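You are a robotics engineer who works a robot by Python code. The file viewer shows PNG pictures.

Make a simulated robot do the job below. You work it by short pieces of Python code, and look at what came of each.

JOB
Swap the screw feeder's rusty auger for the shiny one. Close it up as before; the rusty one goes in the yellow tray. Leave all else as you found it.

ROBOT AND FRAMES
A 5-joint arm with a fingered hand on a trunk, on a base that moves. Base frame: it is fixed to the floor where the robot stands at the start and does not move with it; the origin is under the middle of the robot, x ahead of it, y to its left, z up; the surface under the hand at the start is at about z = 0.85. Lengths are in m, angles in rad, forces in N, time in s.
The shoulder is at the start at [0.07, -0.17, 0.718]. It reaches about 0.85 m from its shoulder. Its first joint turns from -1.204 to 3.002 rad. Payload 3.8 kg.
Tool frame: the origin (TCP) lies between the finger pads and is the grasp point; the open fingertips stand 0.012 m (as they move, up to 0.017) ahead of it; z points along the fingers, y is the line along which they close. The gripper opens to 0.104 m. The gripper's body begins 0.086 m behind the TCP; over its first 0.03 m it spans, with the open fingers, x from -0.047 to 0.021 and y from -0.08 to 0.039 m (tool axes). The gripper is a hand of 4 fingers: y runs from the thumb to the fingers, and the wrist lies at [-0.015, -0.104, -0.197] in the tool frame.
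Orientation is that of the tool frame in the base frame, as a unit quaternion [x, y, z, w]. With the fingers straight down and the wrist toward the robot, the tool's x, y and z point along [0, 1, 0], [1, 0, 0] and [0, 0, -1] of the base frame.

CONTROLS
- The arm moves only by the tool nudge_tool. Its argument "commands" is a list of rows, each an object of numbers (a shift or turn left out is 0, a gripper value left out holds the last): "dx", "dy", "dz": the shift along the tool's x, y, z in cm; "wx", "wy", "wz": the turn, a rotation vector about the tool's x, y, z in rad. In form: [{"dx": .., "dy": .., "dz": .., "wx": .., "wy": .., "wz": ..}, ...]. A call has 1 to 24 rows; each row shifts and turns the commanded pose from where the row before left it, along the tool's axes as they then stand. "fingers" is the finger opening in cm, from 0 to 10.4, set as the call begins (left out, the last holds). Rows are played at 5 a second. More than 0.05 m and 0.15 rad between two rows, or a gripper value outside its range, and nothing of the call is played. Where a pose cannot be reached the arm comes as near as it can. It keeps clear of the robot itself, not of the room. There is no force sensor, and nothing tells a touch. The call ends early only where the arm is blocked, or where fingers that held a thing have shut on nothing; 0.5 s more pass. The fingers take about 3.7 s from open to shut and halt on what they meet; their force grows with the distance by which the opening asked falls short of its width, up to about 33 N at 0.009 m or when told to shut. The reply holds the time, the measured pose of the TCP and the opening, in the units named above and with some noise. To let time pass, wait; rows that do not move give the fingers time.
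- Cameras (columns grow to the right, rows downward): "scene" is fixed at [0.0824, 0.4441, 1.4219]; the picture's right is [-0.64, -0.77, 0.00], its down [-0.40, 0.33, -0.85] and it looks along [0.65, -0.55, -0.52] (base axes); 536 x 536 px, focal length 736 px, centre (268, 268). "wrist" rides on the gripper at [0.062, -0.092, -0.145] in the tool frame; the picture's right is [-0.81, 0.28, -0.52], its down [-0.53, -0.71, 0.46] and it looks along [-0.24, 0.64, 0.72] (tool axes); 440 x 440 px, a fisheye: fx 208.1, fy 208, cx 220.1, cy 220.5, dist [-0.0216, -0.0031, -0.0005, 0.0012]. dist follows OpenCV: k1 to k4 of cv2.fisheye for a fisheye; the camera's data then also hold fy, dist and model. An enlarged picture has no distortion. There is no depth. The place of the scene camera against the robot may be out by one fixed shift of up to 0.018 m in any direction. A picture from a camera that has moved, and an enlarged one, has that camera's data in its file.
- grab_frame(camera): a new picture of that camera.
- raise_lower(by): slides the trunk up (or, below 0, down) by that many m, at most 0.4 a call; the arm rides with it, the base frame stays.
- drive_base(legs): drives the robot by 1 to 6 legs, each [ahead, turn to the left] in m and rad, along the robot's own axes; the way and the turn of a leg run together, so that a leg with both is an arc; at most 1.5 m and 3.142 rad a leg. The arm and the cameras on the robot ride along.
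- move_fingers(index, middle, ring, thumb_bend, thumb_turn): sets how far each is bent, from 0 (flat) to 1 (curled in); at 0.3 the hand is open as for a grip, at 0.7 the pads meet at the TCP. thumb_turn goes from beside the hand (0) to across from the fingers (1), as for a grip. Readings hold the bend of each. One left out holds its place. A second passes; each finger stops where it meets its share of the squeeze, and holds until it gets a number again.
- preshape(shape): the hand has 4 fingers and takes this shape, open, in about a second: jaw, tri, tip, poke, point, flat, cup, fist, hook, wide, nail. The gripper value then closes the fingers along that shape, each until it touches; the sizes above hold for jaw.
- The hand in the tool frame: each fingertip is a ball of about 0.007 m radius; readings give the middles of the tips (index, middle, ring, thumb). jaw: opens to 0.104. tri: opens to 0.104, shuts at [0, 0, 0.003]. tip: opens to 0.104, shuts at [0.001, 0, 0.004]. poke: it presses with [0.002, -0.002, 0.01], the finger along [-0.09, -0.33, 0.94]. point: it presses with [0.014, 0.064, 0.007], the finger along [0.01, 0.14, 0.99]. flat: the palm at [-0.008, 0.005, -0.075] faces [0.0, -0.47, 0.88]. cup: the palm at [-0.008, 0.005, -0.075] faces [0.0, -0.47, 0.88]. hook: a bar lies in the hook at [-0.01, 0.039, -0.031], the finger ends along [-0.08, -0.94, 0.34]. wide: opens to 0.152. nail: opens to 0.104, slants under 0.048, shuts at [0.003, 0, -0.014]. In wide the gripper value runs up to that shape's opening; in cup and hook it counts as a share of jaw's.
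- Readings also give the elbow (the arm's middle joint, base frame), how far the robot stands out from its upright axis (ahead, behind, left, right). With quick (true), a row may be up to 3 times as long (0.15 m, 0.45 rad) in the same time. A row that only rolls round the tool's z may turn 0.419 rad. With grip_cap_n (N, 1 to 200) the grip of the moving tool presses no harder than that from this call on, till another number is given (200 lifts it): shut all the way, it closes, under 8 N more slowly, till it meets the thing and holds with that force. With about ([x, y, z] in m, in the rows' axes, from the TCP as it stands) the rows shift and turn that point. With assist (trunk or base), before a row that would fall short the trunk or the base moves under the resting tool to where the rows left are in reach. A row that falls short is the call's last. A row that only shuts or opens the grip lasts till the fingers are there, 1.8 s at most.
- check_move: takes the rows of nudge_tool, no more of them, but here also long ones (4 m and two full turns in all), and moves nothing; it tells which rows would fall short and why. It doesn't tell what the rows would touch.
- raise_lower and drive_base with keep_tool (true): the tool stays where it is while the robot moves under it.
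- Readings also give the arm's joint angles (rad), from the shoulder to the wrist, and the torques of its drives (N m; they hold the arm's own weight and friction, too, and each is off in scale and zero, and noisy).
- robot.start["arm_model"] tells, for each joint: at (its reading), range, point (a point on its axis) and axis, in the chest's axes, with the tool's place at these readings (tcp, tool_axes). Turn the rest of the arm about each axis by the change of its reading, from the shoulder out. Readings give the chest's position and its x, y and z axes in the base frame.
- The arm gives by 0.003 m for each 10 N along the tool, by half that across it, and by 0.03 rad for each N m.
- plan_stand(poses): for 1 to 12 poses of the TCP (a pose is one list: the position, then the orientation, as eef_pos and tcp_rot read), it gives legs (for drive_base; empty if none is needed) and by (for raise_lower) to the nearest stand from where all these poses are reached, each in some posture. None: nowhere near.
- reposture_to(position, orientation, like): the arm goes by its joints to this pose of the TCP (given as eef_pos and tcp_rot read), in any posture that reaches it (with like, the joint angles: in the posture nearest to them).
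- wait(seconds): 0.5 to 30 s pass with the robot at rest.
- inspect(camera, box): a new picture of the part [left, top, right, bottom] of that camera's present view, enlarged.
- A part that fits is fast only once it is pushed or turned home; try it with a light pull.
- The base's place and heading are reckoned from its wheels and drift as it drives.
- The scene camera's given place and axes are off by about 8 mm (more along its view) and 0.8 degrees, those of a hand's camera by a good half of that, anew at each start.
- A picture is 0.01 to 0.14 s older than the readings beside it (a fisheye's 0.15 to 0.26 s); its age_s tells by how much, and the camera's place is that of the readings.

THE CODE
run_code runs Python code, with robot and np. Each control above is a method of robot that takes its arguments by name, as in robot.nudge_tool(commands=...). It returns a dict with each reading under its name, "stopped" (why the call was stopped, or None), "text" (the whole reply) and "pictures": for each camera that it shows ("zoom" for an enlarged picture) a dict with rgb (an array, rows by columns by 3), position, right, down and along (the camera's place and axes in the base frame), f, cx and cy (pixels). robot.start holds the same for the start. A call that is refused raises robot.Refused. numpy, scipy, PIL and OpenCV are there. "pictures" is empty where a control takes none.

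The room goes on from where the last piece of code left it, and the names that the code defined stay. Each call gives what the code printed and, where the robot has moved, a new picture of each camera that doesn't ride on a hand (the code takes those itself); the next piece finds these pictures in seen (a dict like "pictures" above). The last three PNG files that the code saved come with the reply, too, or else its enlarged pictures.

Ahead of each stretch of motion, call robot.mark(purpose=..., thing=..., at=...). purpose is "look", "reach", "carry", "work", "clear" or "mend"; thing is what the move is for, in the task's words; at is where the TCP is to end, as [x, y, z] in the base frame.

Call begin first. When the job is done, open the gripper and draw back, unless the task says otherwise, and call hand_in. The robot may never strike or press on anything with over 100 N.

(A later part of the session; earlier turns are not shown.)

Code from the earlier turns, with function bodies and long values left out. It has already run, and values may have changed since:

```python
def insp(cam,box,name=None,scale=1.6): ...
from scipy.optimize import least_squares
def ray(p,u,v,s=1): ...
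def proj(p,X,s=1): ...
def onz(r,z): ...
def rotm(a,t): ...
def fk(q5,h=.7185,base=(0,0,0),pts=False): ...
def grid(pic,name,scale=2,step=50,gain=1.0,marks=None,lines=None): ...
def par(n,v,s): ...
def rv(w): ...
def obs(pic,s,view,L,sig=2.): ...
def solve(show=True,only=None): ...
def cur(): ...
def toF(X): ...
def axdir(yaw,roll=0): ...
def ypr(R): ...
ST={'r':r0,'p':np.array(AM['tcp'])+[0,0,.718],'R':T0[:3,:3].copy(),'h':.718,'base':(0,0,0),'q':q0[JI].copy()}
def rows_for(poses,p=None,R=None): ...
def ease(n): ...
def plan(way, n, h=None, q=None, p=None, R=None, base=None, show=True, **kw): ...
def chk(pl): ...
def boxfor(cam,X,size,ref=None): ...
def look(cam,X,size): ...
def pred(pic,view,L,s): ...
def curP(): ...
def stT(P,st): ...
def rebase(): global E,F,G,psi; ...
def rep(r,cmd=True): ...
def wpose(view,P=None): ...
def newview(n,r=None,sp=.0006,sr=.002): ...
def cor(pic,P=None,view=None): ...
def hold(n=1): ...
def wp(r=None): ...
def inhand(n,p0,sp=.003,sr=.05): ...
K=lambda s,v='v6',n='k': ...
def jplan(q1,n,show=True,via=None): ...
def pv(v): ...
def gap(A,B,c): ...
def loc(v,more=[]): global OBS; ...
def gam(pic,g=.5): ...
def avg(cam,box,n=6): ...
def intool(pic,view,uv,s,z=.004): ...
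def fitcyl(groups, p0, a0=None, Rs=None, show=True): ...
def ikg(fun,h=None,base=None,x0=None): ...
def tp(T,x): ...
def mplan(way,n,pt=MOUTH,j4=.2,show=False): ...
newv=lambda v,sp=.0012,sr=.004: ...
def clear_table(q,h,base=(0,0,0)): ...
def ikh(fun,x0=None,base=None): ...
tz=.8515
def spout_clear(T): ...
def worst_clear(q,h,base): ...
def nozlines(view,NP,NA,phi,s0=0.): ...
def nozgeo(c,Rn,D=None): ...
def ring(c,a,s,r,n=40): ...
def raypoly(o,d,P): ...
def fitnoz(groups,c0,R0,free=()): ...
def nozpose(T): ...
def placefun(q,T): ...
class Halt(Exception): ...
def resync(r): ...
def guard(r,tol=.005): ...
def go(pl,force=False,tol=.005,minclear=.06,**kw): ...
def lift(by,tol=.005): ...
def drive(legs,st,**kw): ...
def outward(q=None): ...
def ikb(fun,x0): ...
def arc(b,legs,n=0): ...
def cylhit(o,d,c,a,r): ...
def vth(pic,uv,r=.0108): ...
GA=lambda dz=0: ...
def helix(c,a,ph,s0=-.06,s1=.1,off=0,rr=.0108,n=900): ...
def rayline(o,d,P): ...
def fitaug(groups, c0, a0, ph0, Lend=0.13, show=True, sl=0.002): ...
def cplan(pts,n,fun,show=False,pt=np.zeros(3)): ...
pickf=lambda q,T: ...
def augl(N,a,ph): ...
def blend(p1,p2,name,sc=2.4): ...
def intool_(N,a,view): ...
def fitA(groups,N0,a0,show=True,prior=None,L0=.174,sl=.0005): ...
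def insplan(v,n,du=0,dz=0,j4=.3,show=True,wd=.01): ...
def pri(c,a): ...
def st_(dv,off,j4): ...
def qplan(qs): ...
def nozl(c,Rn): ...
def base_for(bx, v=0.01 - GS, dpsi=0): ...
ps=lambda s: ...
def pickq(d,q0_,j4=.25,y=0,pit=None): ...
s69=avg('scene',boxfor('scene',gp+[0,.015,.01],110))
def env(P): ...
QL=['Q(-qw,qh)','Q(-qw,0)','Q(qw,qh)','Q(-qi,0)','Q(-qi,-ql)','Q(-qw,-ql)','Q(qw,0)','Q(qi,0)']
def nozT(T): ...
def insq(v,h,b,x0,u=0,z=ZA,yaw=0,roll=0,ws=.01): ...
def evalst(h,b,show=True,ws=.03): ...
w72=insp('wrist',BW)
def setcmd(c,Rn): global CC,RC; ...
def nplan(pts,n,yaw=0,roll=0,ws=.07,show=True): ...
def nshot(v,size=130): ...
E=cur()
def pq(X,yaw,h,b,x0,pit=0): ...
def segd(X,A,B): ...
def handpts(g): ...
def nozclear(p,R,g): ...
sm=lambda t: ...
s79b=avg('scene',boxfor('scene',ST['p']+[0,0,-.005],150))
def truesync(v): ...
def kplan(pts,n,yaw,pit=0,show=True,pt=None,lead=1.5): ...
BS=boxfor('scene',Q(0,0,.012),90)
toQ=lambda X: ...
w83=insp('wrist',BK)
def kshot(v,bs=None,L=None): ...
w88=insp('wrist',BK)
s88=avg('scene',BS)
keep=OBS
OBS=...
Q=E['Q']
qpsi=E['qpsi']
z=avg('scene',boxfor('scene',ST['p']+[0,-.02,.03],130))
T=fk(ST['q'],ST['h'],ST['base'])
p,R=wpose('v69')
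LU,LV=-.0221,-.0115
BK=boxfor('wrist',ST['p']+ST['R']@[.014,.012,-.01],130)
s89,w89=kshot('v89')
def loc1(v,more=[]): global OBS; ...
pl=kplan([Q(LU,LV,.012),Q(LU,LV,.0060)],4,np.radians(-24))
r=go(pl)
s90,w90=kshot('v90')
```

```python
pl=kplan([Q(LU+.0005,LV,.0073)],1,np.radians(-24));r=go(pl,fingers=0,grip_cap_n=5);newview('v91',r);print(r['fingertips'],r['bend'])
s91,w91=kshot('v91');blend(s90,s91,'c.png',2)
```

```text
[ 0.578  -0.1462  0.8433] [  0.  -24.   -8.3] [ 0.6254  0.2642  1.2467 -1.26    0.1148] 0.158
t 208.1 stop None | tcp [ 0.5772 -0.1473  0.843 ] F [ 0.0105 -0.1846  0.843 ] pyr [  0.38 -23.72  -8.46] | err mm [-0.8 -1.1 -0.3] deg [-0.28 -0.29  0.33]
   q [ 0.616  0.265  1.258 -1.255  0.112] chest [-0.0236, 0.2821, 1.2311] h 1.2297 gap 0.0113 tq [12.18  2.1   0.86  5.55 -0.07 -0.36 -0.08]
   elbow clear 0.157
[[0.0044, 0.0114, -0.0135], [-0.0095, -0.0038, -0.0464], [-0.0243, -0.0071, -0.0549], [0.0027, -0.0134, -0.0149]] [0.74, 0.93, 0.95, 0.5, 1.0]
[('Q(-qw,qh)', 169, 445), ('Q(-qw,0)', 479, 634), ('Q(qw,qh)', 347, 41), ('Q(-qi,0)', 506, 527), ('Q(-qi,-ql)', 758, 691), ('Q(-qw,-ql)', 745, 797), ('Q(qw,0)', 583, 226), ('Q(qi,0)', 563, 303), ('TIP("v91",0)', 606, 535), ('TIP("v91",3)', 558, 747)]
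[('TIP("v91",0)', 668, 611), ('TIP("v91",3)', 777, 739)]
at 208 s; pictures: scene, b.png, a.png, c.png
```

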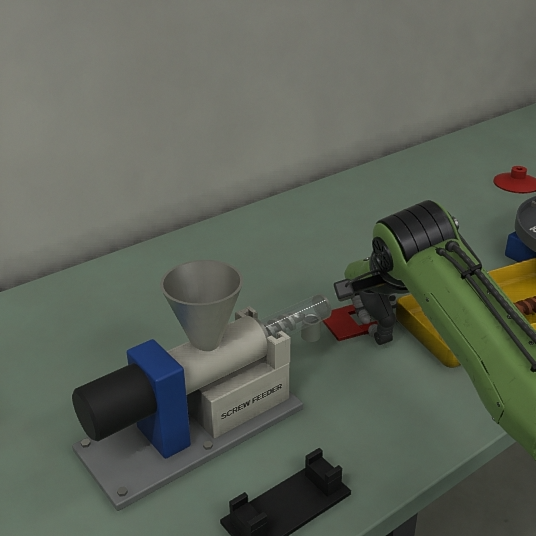

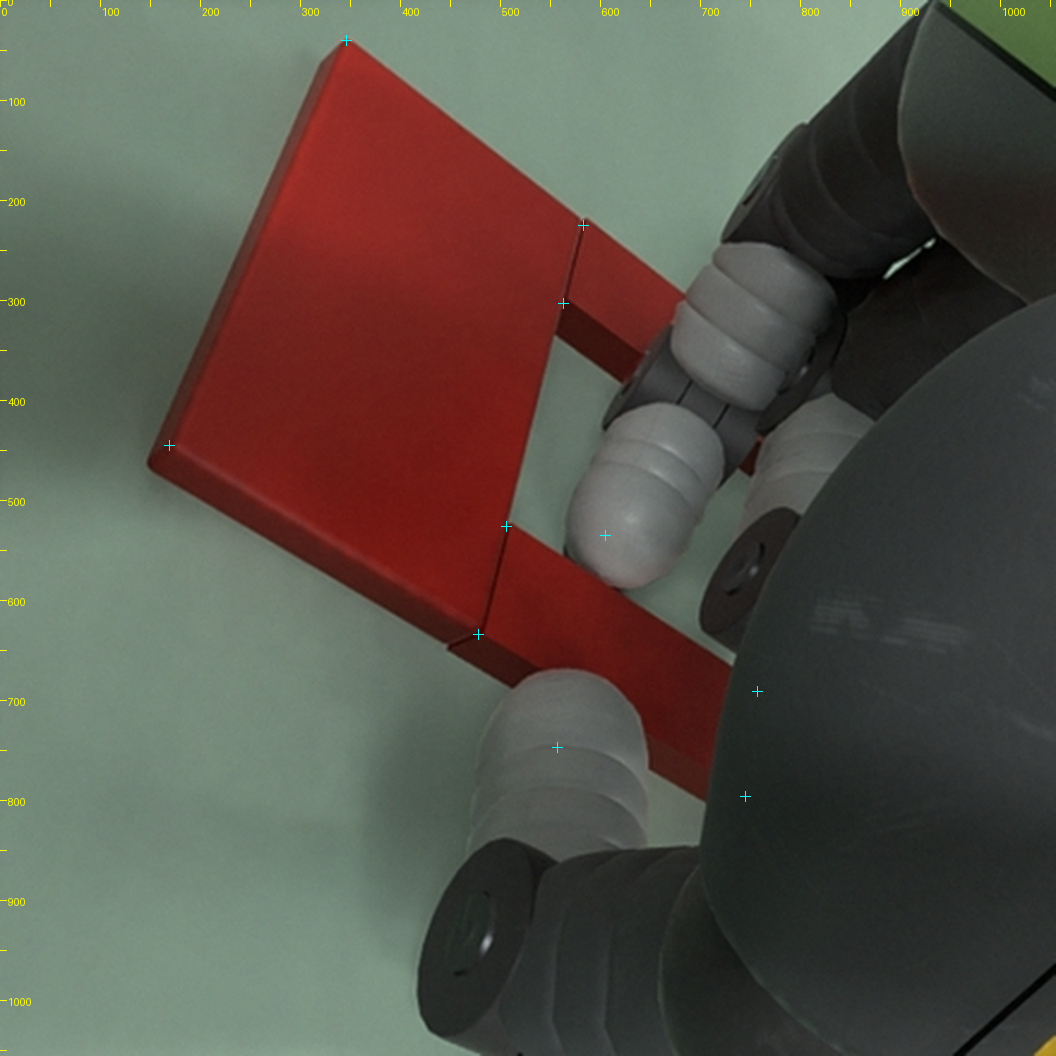

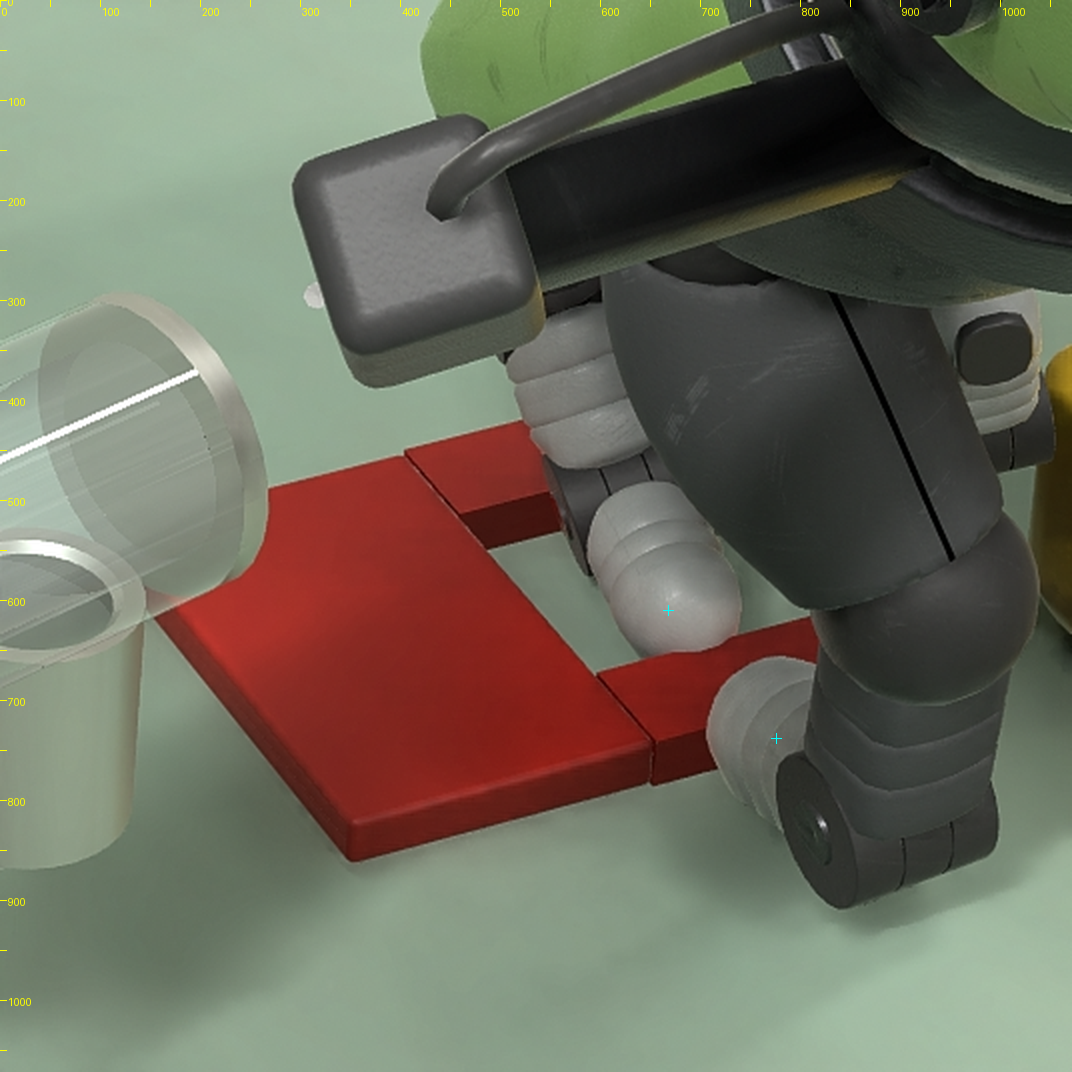

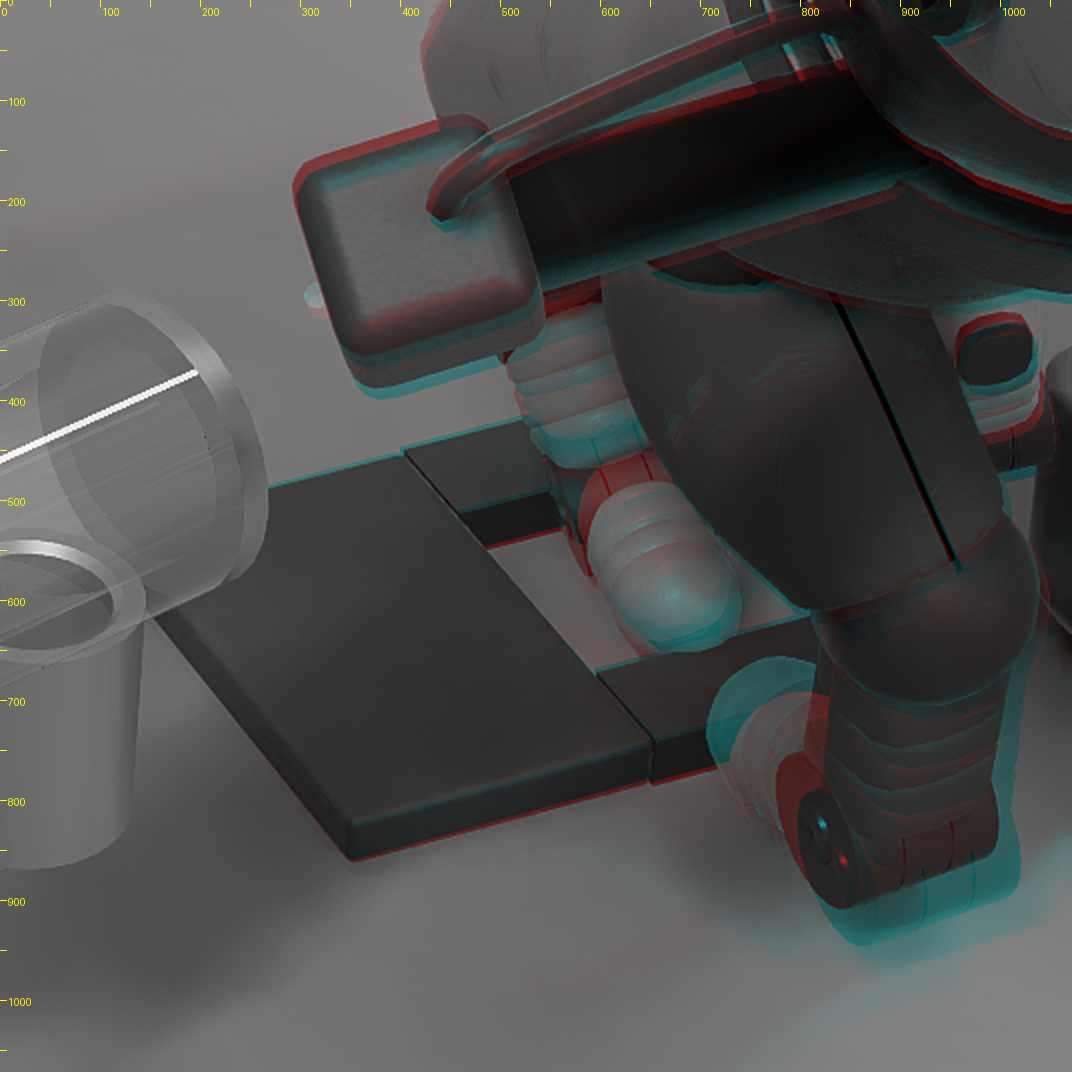

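```python
robot.mark(purpose='carry',thing='red clip',at=[0.553,-0.005,0.945])
pl=kplan([Q(LU+.0005,LV,.021)],4,np.radians(-24))
try: r=go(pl)
except Halt as e: print(e);r=ST['r']
newview('v92',r);print(r['fingertips'],r['bend'])
s92,w92=kshot('v92');blend(w91,w92,'c.png')
```

```text
[ 0.578  -0.1462  0.846 ] [ -0.  -24.   -8.4] [ 0.6276  0.2649  1.2528 -1.2682  0.1137] 0.159
  [ 0.578  -0.1462  0.8501] [ -0.  -24.   -8.4] [ 0.6308  0.2658  1.2616 -1.2802  0.1122] 0.161
  [ 0.578  -0.1462  0.8542] [ -0.  -24.   -8.5] [ 0.6341  0.2667  1.2702 -1.2921  0.1106] 0.163
  [ 0.578  -0.1462  0.857 ] [ -0.  -24.   -8.5] [ 0.6365  0.2673  1.2759 -1.3002  0.1095] 0.164
t 209.4 stop None | tcp [ 0.5758 -0.1483  0.8551] F [ 0.0092 -0.1857  0.8551] pyr [  0.1  -23.7   -8.68] | err mm [-2.2 -2.1 -1.9] deg [-0.18 -0.03  0.31]
   q [ 0.625  0.267  1.286 -1.297  0.106] chest [-0.0222, 0.2817, 1.2302] h 1.2297 gap 0.0079 tq [15.41  3.59  0.71  7.16 -0.09  0.48  0.  ]
   elbow clear 0.162
[[0.0035, 0.0093, -0.0126], [-0.0087, -0.0028, -0.0548], [-0.0248, -0.0059, -0.0623], [0.0027, -0.0134, -0.0149]] [0.74, 0.98, 1.0, 0.5, 1.0]
[('Q(-qw,qh)', 99, 475), ('Q(-qw,0)', 398, 652), ('Q(qw,qh)', 283, 82), ('Q(-qi,0)', 428, 549), ('Q(-qi,-ql)', 674, 704), ('Q(-qw,-ql)', 658, 805), ('Q(qw,0)', 514, 256), ('Q(qi,0)', 492, 332), ('TIP("v92",0)', 603, 558), ('TIP("v92",3)', 558, 747)]
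[('TIP("v92",0)', 707, 537), ('TIP("v92",3)', 800, 648)]
at 209 s; pictures: scene, b.png, a.png, c.png
```

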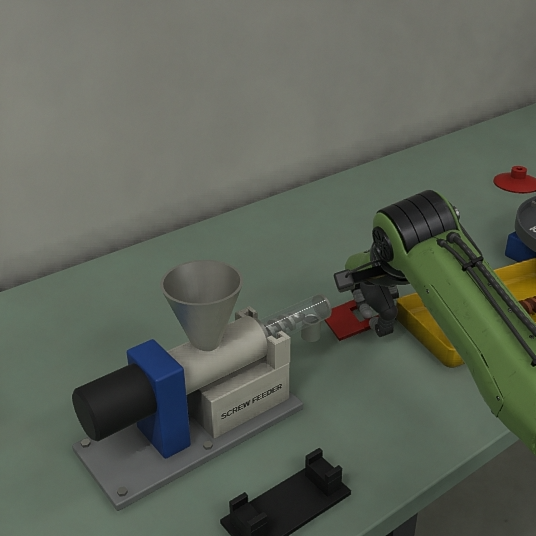

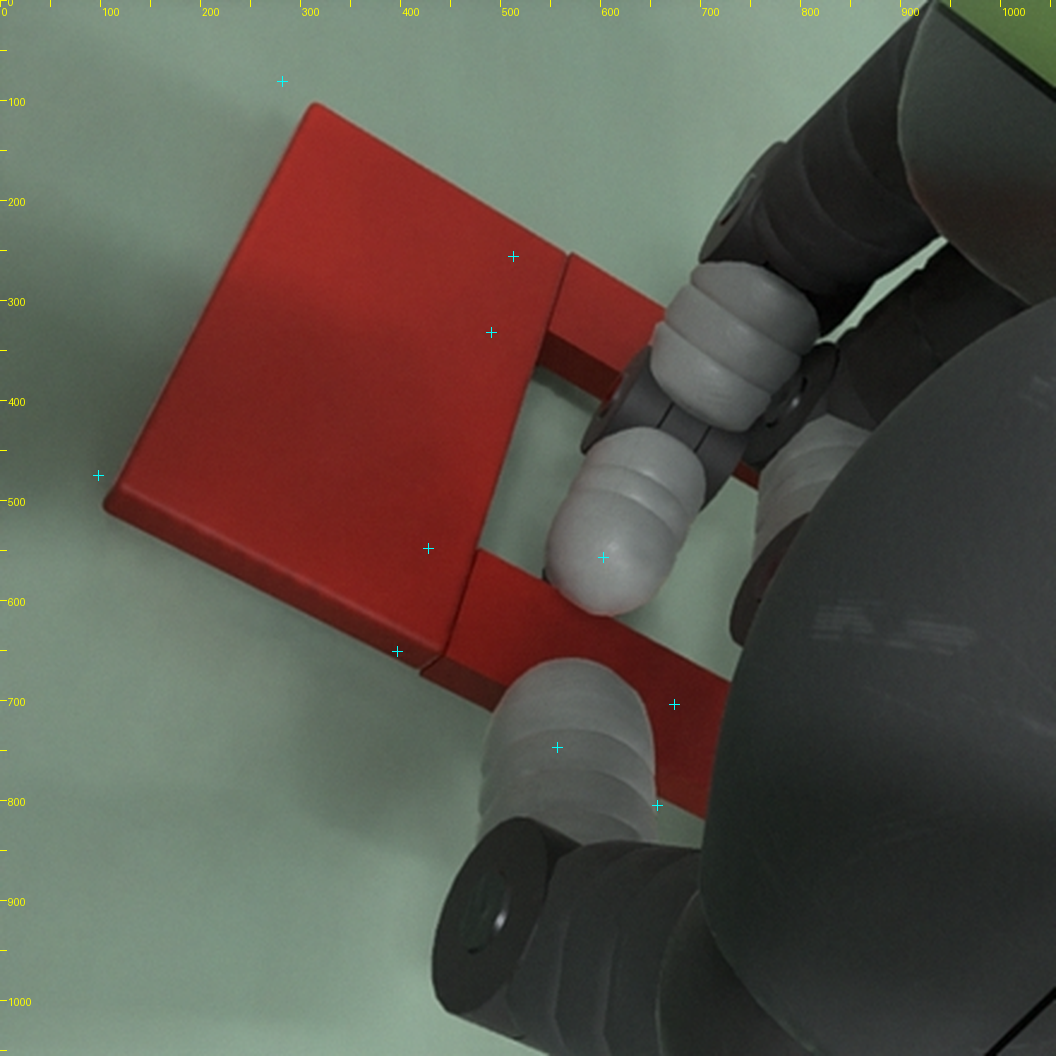

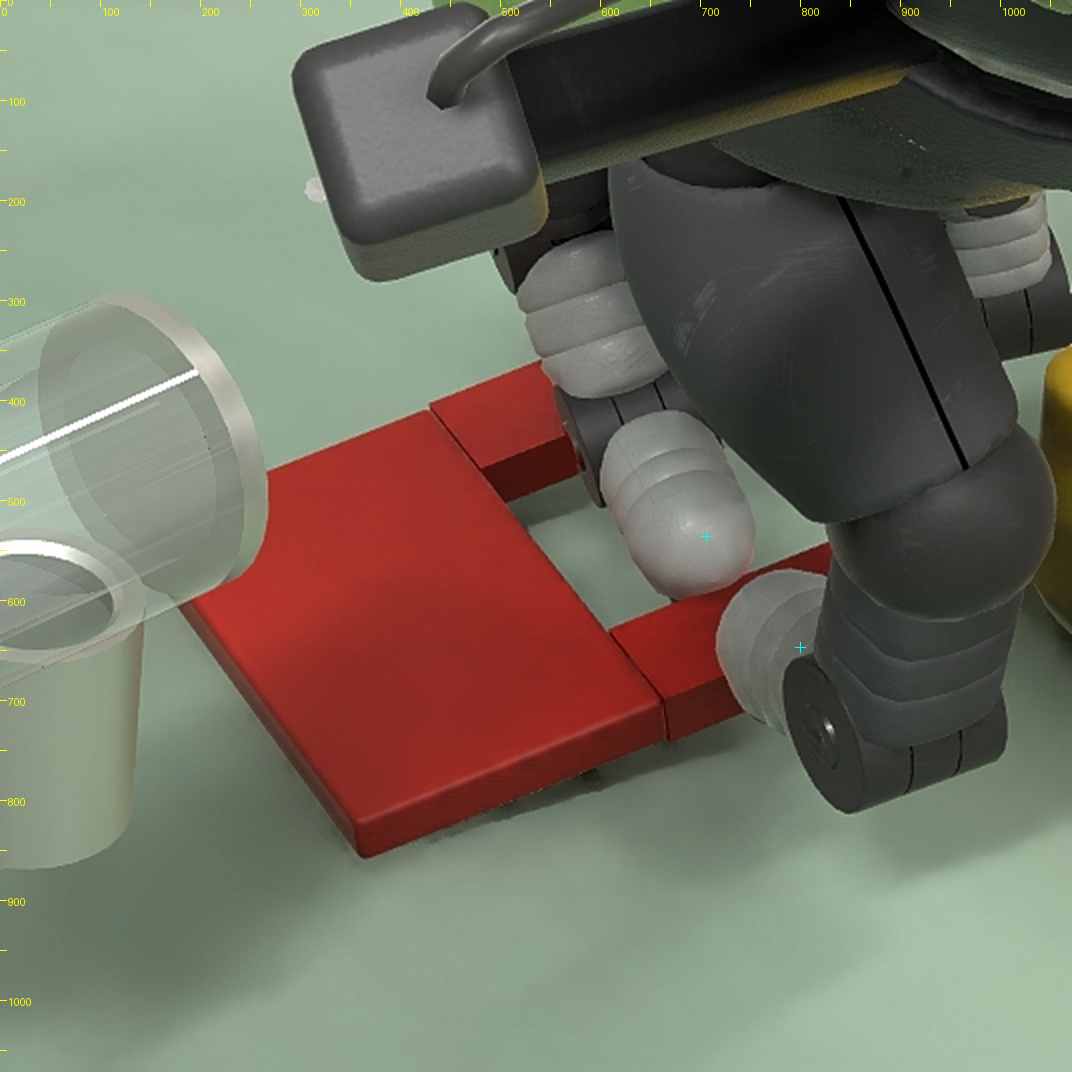

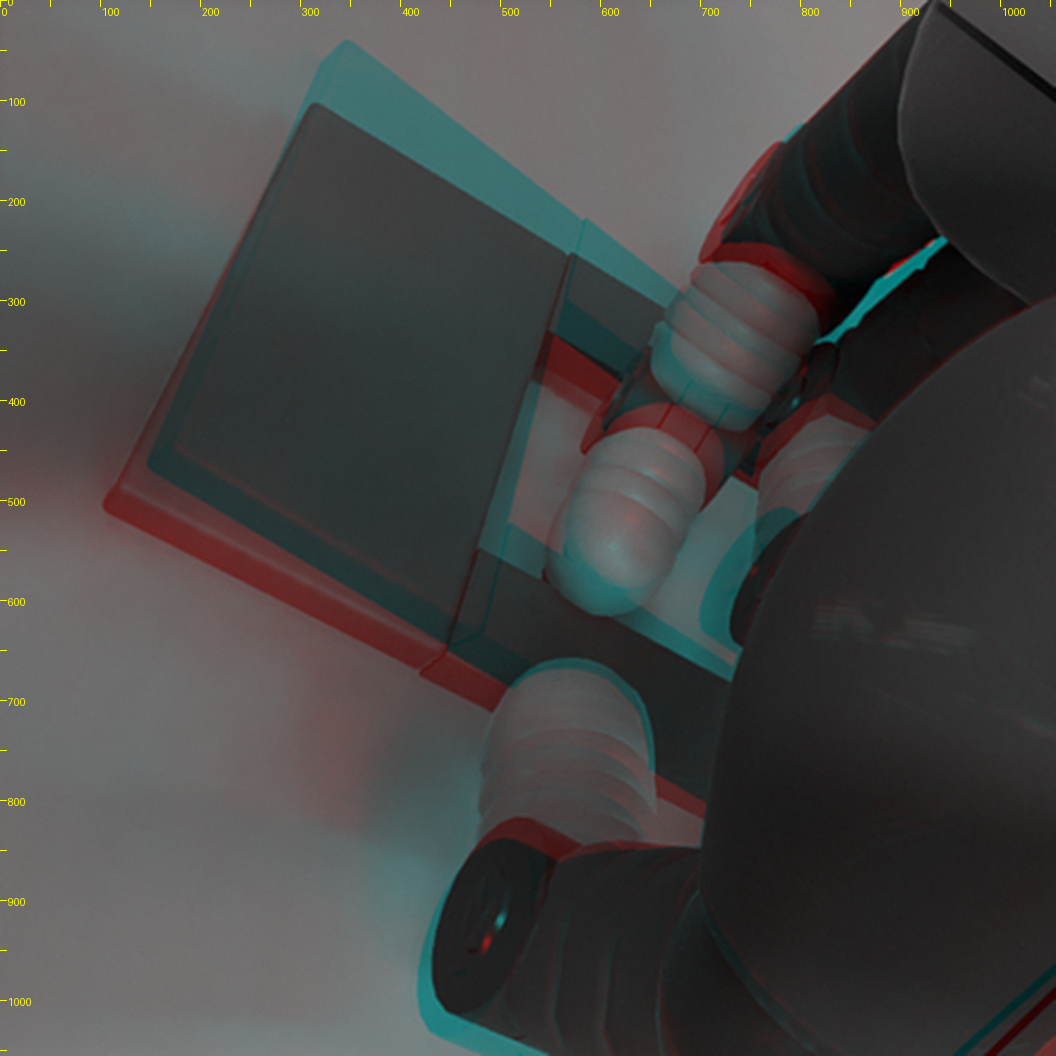

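```python
qw,qh,ql,qi,qt=E['qw'],E['qh'],E['ql'],E['qi'],.0058
def cpt(e): return np.array(eval(e,dict(Q=lambda u,v,z=qt:(u,v,z),qw=qw,qh=qh,ql=ql,qi=qi)),float)
def fitclip(groups,c0,R0,show=True):
    O=[(cor(pic,view=v),s,cpt(e),np.array([a,b])) for pic,v,s,L in groups for e,a,b in L]
    def f(x): R=R0@rv(x[3:]);return np.r_[np.concatenate([(proj(C,c0+x[:3]+R@X,s)[0]-uv)/2.5 for C,s,X,uv in O]),x[:3]/.02,x[3:]/.5]
    s=least_squares(f,np.zeros(6),x_scale=[.001]*3+[.02]*3,loss='soft_l1');c,R=c0+s.x[:3],R0@rv(s.x[3:]);sd=np.sqrt(np.diag(np.linalg.inv(s.jac.T@s.jac)))
    if show: print('clip',c,'F',toF(c),'yaw,side,alpha',np.degrees(cang(R)).round(1),'sd',(sd[:3]*1e3).round(1),np.degrees(sd[3:]).round(1),'res',(s.fun[:-6]*2.5).round(0))
    return c,R
def cang(R):
    x=R[:,0];yaw=np.arctan2(x[1],x[0]);side=np.arcsin(x[2]);M=(rotm([0,0,1],yaw)@rotm([0,1,0],-side)).T@R;return np.array([yaw,side,np.arctan2(M[2,1],M[1,1])])
OUT=[(-qw,qh),(qw,qh),(qw,-ql),(qi,-ql),(qi,0),(-qi,0),(-qi,-ql),(-qw,-ql),(-qw,qh)]
def clipl(c,R): return [[c+R@np.array([u,v,z]) for u,v in OUT] for z in(0,qt)]
KC,KR=fitclip([(s92,'v92',2,[('Q(-qw,qh)',359,820),('Q(-qw,0)',664,699),('Q(-qw,0,0)',669,741),('Q(-qi,0)',610,630),('Q(qw,0)',430,406),('Q(qi,0)',481,469)]),(w92,'v92',2.4,[('Q(qw,qh)',314,101),('Q(-qw,qh)',122,486),('Q(-qw,0)',444,653),('Q(-qw,0,0)',419,673),('Q(-qi,0)',478,548),('Q(qw,0)',571,254),('Q(qi,0)',548,330)])],Q(0,0,.005),rotm([0,0,1],qpsi))
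print([round((KC+KR@np.array([u,v,0]))[2]-tz,4) for u,v in OUT])
p,R=wpose('v92');print([KR.T@(E_-KC) for E_ in (cur()['TIP']('v92',0),cur()['TIP']('v92',3))])
z=avg('scene',boxfor('scene',Q(LU,LV,.015),45));grid(gam(z,.7),'a.png',2,gain=1.3);z=look('wrist',Q(LU,LV,.016),60);grid(gam(z,.7),'b.png',2.4,gain=1.3)
```

```text
clip [ 0.6024 -0.1414  0.855 ] F [ 0.0353 -0.1773  0.855 ] yaw,side,alpha [-19.8   1.3 -10. ] sd [0.4 0.5 0.5] [0.6 0.4 0.3] res [10. -1.  7. -0.  7. -2.  6.  0.  6. -3.  6. -2. -1.  0. -2. -0. -5. -5. -5. -7. -6. -3. -6. -0. -7. -1.]
[np.float64(-0.0033), np.float64(-0.002), np.float64(0.0107), np.float64(0.0104), np.float64(0.0039), np.float64(0.0032), np.float64(0.0097), np.float64(0.0094), np.float64(-0.0033)]
[array([-0.0121, -0.0131,  0.0103]), array([-0.0366, -0.0117,  0.0138])]
at 209 s; pictures: a.png, b.png
```

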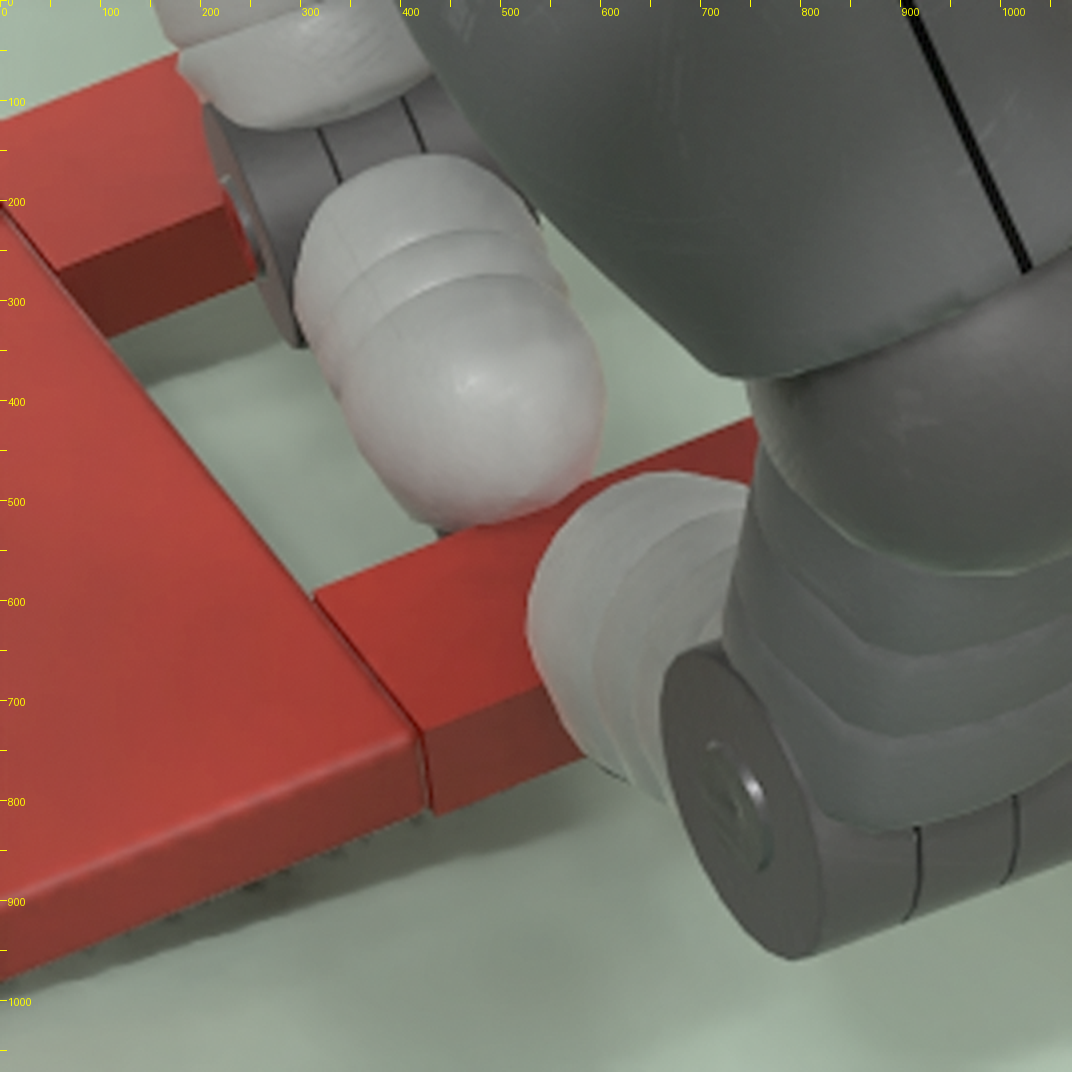

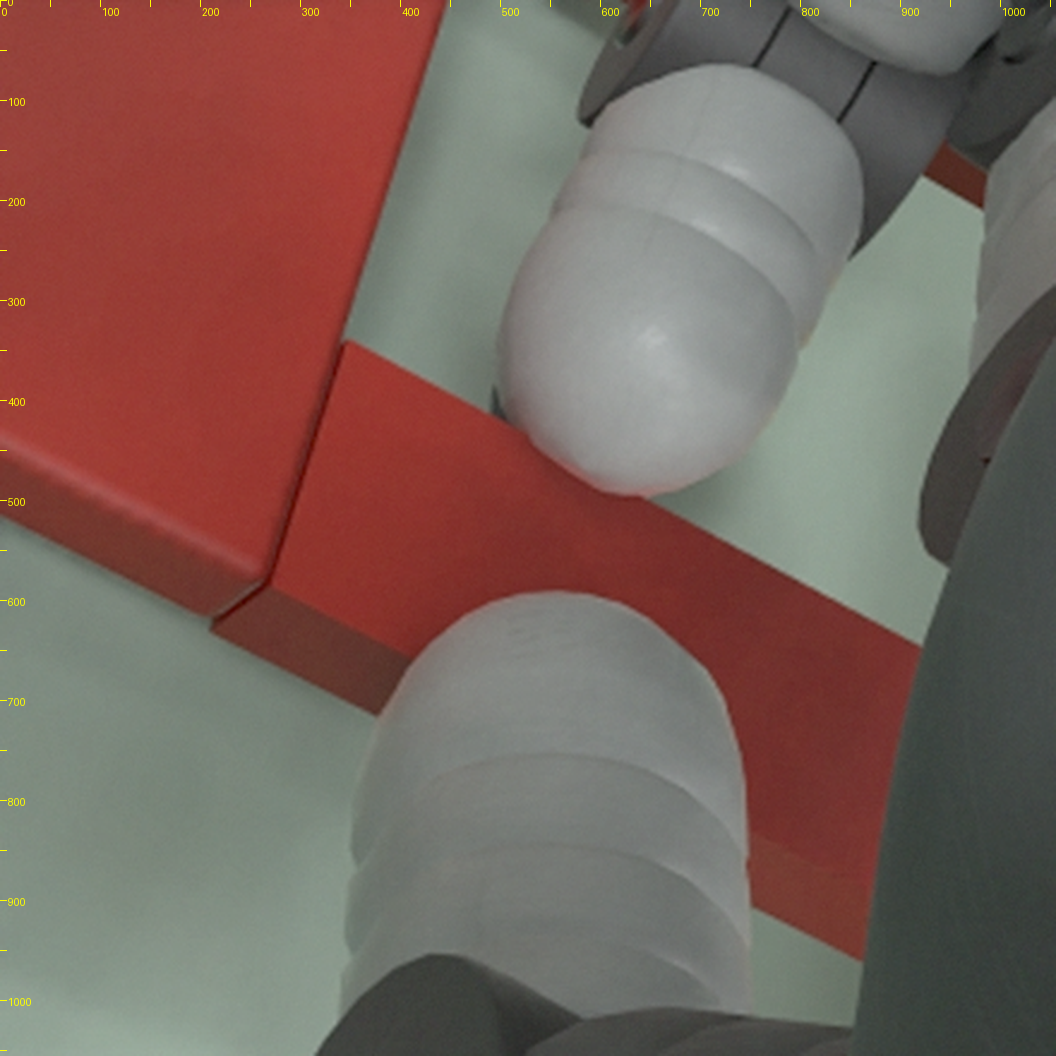

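```python
robot.mark(purpose='carry',thing='red clip',at=[0.522,-0.152,0.870])
pl=kplan([Q(LU-.012,LV+.001,.027),Q(LU-.052,LV,.034)],11,np.radians(-19.5),lead=1)
try: r=go(pl)
except Halt as e: print(e);r=ST['r']
newview('v93',r);print(r['fingertips'],r['bend'])
BS=boxfor('scene',Q(-.055,-.012,.015),110);s93,w93=kshot('v93',L=[]);blend(w92,w93,'c.png')
```

```text
[ 0.5754 -0.1452  0.8583] [ -0.  -23.7  -8.8] [ 0.6284  0.2681  1.2952 -1.3111  0.1055] 0.164
  [ 0.5719 -0.1438  0.8602] [ -0.  -23.4  -9.1] [ 0.6176  0.2693  1.321  -1.3257  0.1   ] 0.164
  [ 0.5677 -0.1421  0.8624] [ -0.  -23.   -9.5] [ 0.605   0.2707  1.3514 -1.3428  0.0933] 0.164
  [ 0.5625 -0.1406  0.8638] [  0.  -22.5 -10. ] [ 0.5889  0.2729  1.3844 -1.3592  0.0861] 0.164
  [ 0.5567 -0.139   0.8649] [  0.  -22.  -10.5] [ 0.5713  0.2754  1.4187 -1.3751  0.0785] 0.164
  [ 0.5509 -0.1373  0.866 ] [  0.  -21.5 -11.1] [ 0.5536  0.278   1.4529 -1.3908  0.0708] 0.165
  [ 0.5452 -0.1358  0.8671] [  0.  -21.  -11.6] [ 0.5366  0.2806  1.4857 -1.4057  0.0633] 0.165
  [ 0.5398 -0.1343  0.8682] [  0.  -20.5 -12.1] [ 0.5207  0.2831  1.516  -1.4192  0.0564] 0.165
  [ 0.535  -0.1329  0.8691] [  0.  -20.1 -12.5] [ 0.5067  0.2854  1.5426 -1.4309  0.0502] 0.166
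  [ 0.5311 -0.1318  0.8698] [  0.  -19.8 -12.9] [ 0.4952  0.2873  1.5643 -1.4403  0.0452] 0.167
  [ 0.5281 -0.131   0.8704] [  0.  -19.5 -13.2] [ 0.4868  0.2888  1.5802 -1.4472  0.0414] 0.167
t 212.1 stop None | tcp [ 0.5249 -0.1314  0.8693] F [-0.0426 -0.1717  0.8693] pyr [ -0.19 -19.2  -13.37] | err mm [-3.3 -0.4 -1.1] deg [-0.14  0.24  0.26]
   q [ 0.48   0.288  1.585 -1.449  0.035] chest [-0.0222, 0.2818, 1.2302] h 1.2297 gap 0.0073 tq [13.47  3.32  0.89  6.47 -0.04  0.43  0.02]
   elbow clear 0.166
[[0.0028, 0.0107, -0.0124], [-0.0087, -0.0037, -0.0538], [-0.0248, -0.0059, -0.0623], [0.0027, -0.0134, -0.0149]] [0.74, 0.97, 0.99, 0.5, 1.0]
[('TIP("v93",0)', 610, 552), ('TIP("v93",3)', 558, 747)]
[('TIP("v93",0)', 598, 482), ('TIP("v93",3)', 697, 585)]
at 212 s; pictures: scene, b.png, a.png, c.png
```

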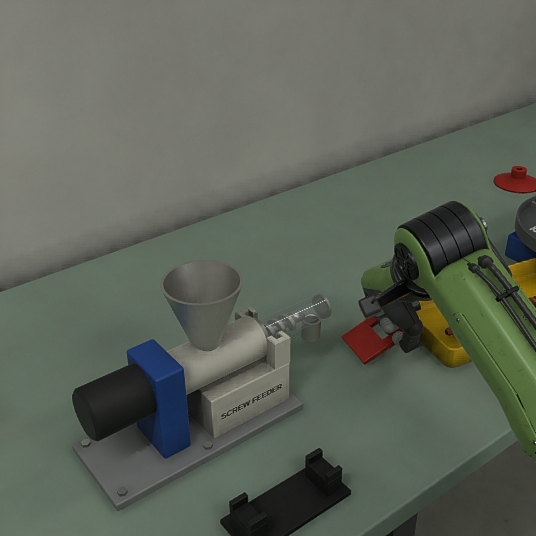

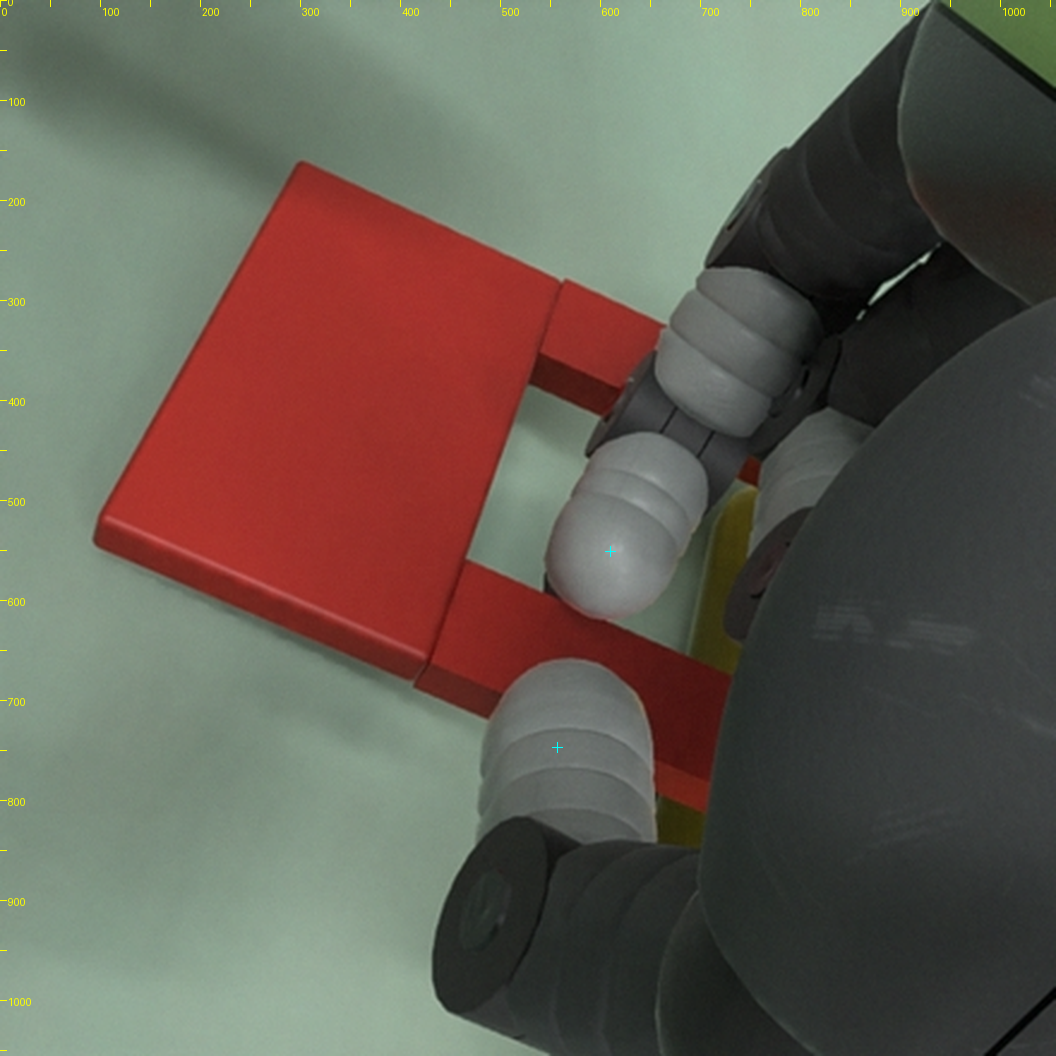

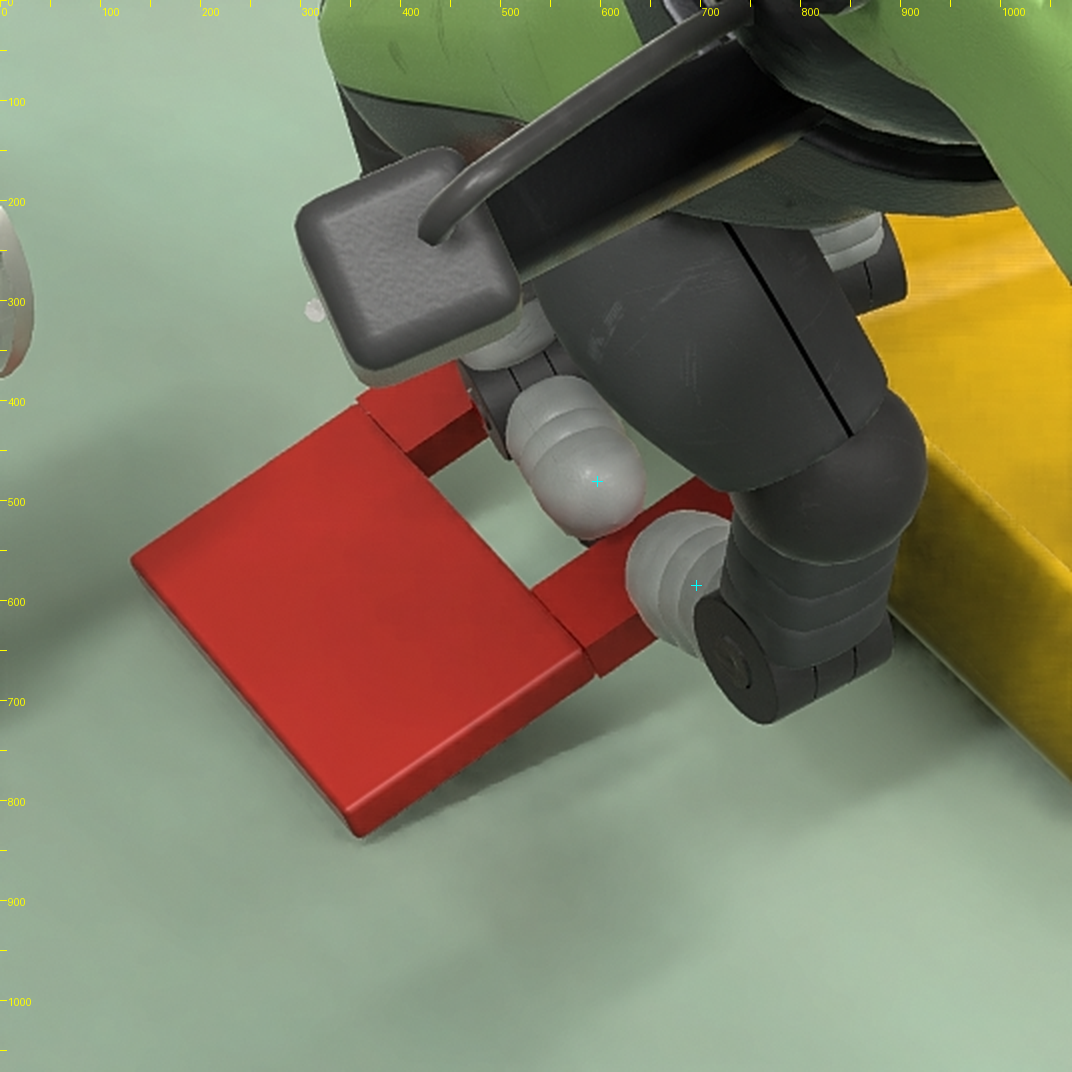

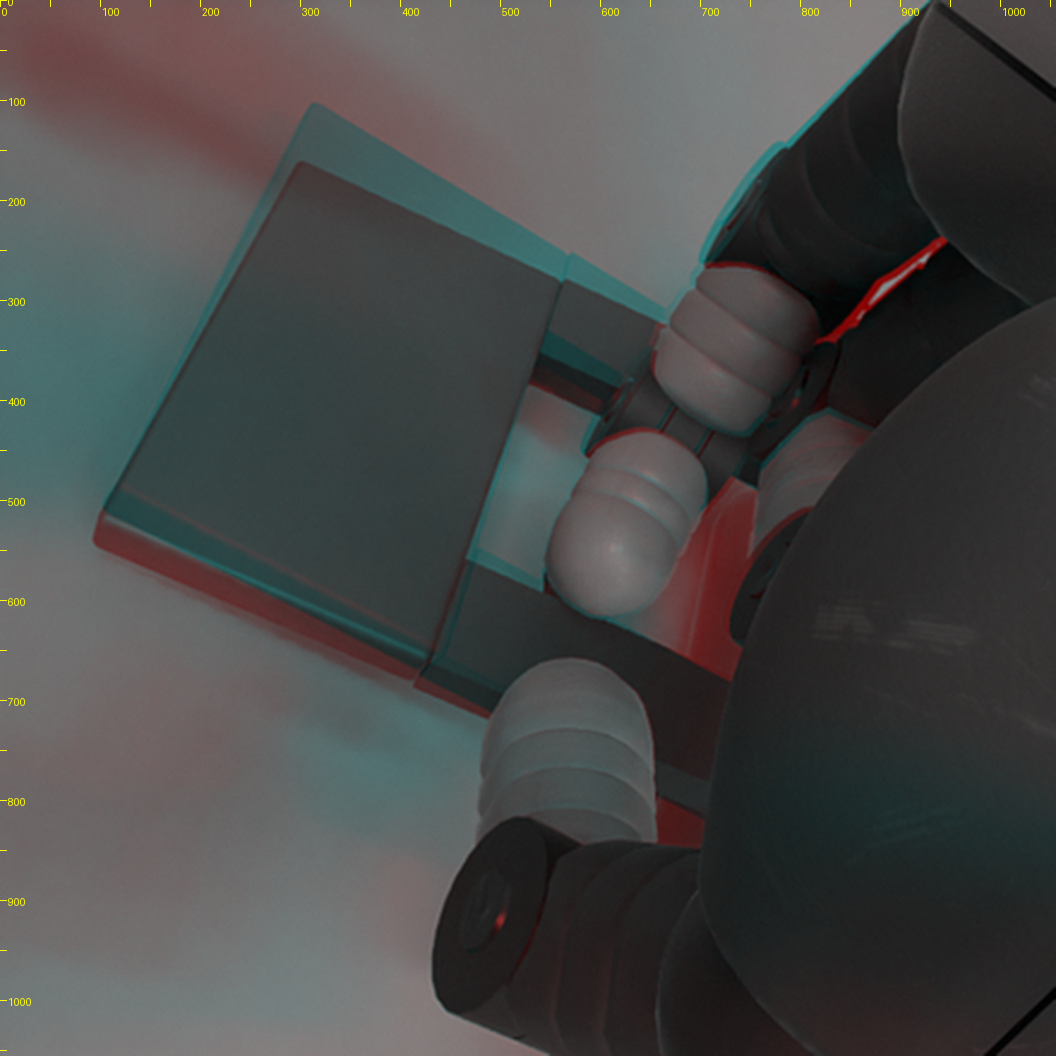

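```python
def fitclip(groups,c0,R0,show=True,extra=None):
    O=[(cor(pic,view=v),s,cpt(e),np.array([a,b])) for pic,v,s,L in groups for e,a,b in L]
    def f(x): R=R0@rv(x[3:]);return np.r_[np.concatenate([(proj(C,c0+x[:3]+R@X,s)[0]-uv)/2.5 for C,s,X,uv in O]),x[:3]/.02,x[3:]/.5,extra(c0+x[:3],R) if extra else []]
    s=least_squares(f,np.zeros(6),x_scale=[.001]*3+[.02]*3,loss='soft_l1');c,R=c0+s.x[:3],R0@rv(s.x[3:]);sd=np.sqrt(np.diag(np.linalg.inv(s.jac.T@s.jac)))
    if show: print('clip',c,'F',toF(c),'yaw,side,alpha',np.degrees(cang(R)).round(1),'sd',(sd[:3]*1e3).round(1),np.degrees(sd[3:]).round(1),'res',(s.fun[:2*len(O)]*2.5).round(0))
    return c,R
ontab=lambda c,R:[((c+R@np.array([u,qh,0]))[2]-tz+.0003)/.0003 for u in(-qw,qw)]
KC,KR=fitclip([(s93,'v93',2,[('Q(-qw,qh)',344,812),('Q(qw,qh)',129,560),('Q(-qw,0)',585,648),('Q(-qw,0,0)',600,678),('Q(-qi,0)',532,591),('Q(qw,0)',358,401),('Q(qi,0)',408,453)])],Q(-.052,0,.017),KR,extra=ontab)
print([(toQ(KC+KR@np.array([u,v,0]))*1e3).round(1) for u,v in OUT])
zt=avg('scene',[380,250,536,406]);print([toQ(onz(ray(cor(w72,view='v72'),*uv,2.4),.878)) for uv in((430,765),(350,833),(240,930))])
# tray wall from an earlier clear scene picture
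for uv in((885,790),(1000,905)): print('foot',toQ(onz(ray(cor(s79b),*uv,2),tz)))
for uv in((895,665),(1060,822)): print('rim',toQ(onz(ray(cor(s79b),*uv,2),.878)))
print('near corner from w89/w93',toQ(onz(ray(cor(w93),688,645,2.4),tz)))
```

```text
clip [ 0.5494 -0.1237  0.8664] F [-0.0185 -0.1626  0.8664] yaw,side,alpha [-18.   -0.5 -25.3] sd [0.5 0.5 0.6] [0.8 0.4 0.3] res [ 2.  1.  1. -5. -0.  1. -1.  0. -0.  0. -0. -1. -1.  1.]
[array([-84. ,  28.1,   1. ]), array([-27. ,  28.4,   0.5]), array([-26.5, -37.7,  31.7]), array([-39.3, -37.7,  31.8]), array([-39.5,  -3.9,  15.9]), array([-70.9,  -4. ,  16.1]), array([-70.7, -37.8,  32.1]), array([-83.5, -37.9,  32.2]), array([-84. ,  28.1,   1. ])]
[array([-0.0222, -0.0468,  0.0276]), array([-0.0622, -0.0482,  0.0276]), array([-0.1138, -0.0511,  0.0276])]
foot [-0.0203 -0.0534  0.0011]
foot [-0.058  -0.0542  0.0011]
rim [-0.0188 -0.0538  0.0276]
rim [-0.0707 -0.0553  0.0276]
near corner from w89/w93 [-0.0418 -0.0554  0.0011]
at 212 s; pictures: 975_zoom.png, 976_zoom.png, 977_zoom.png
```

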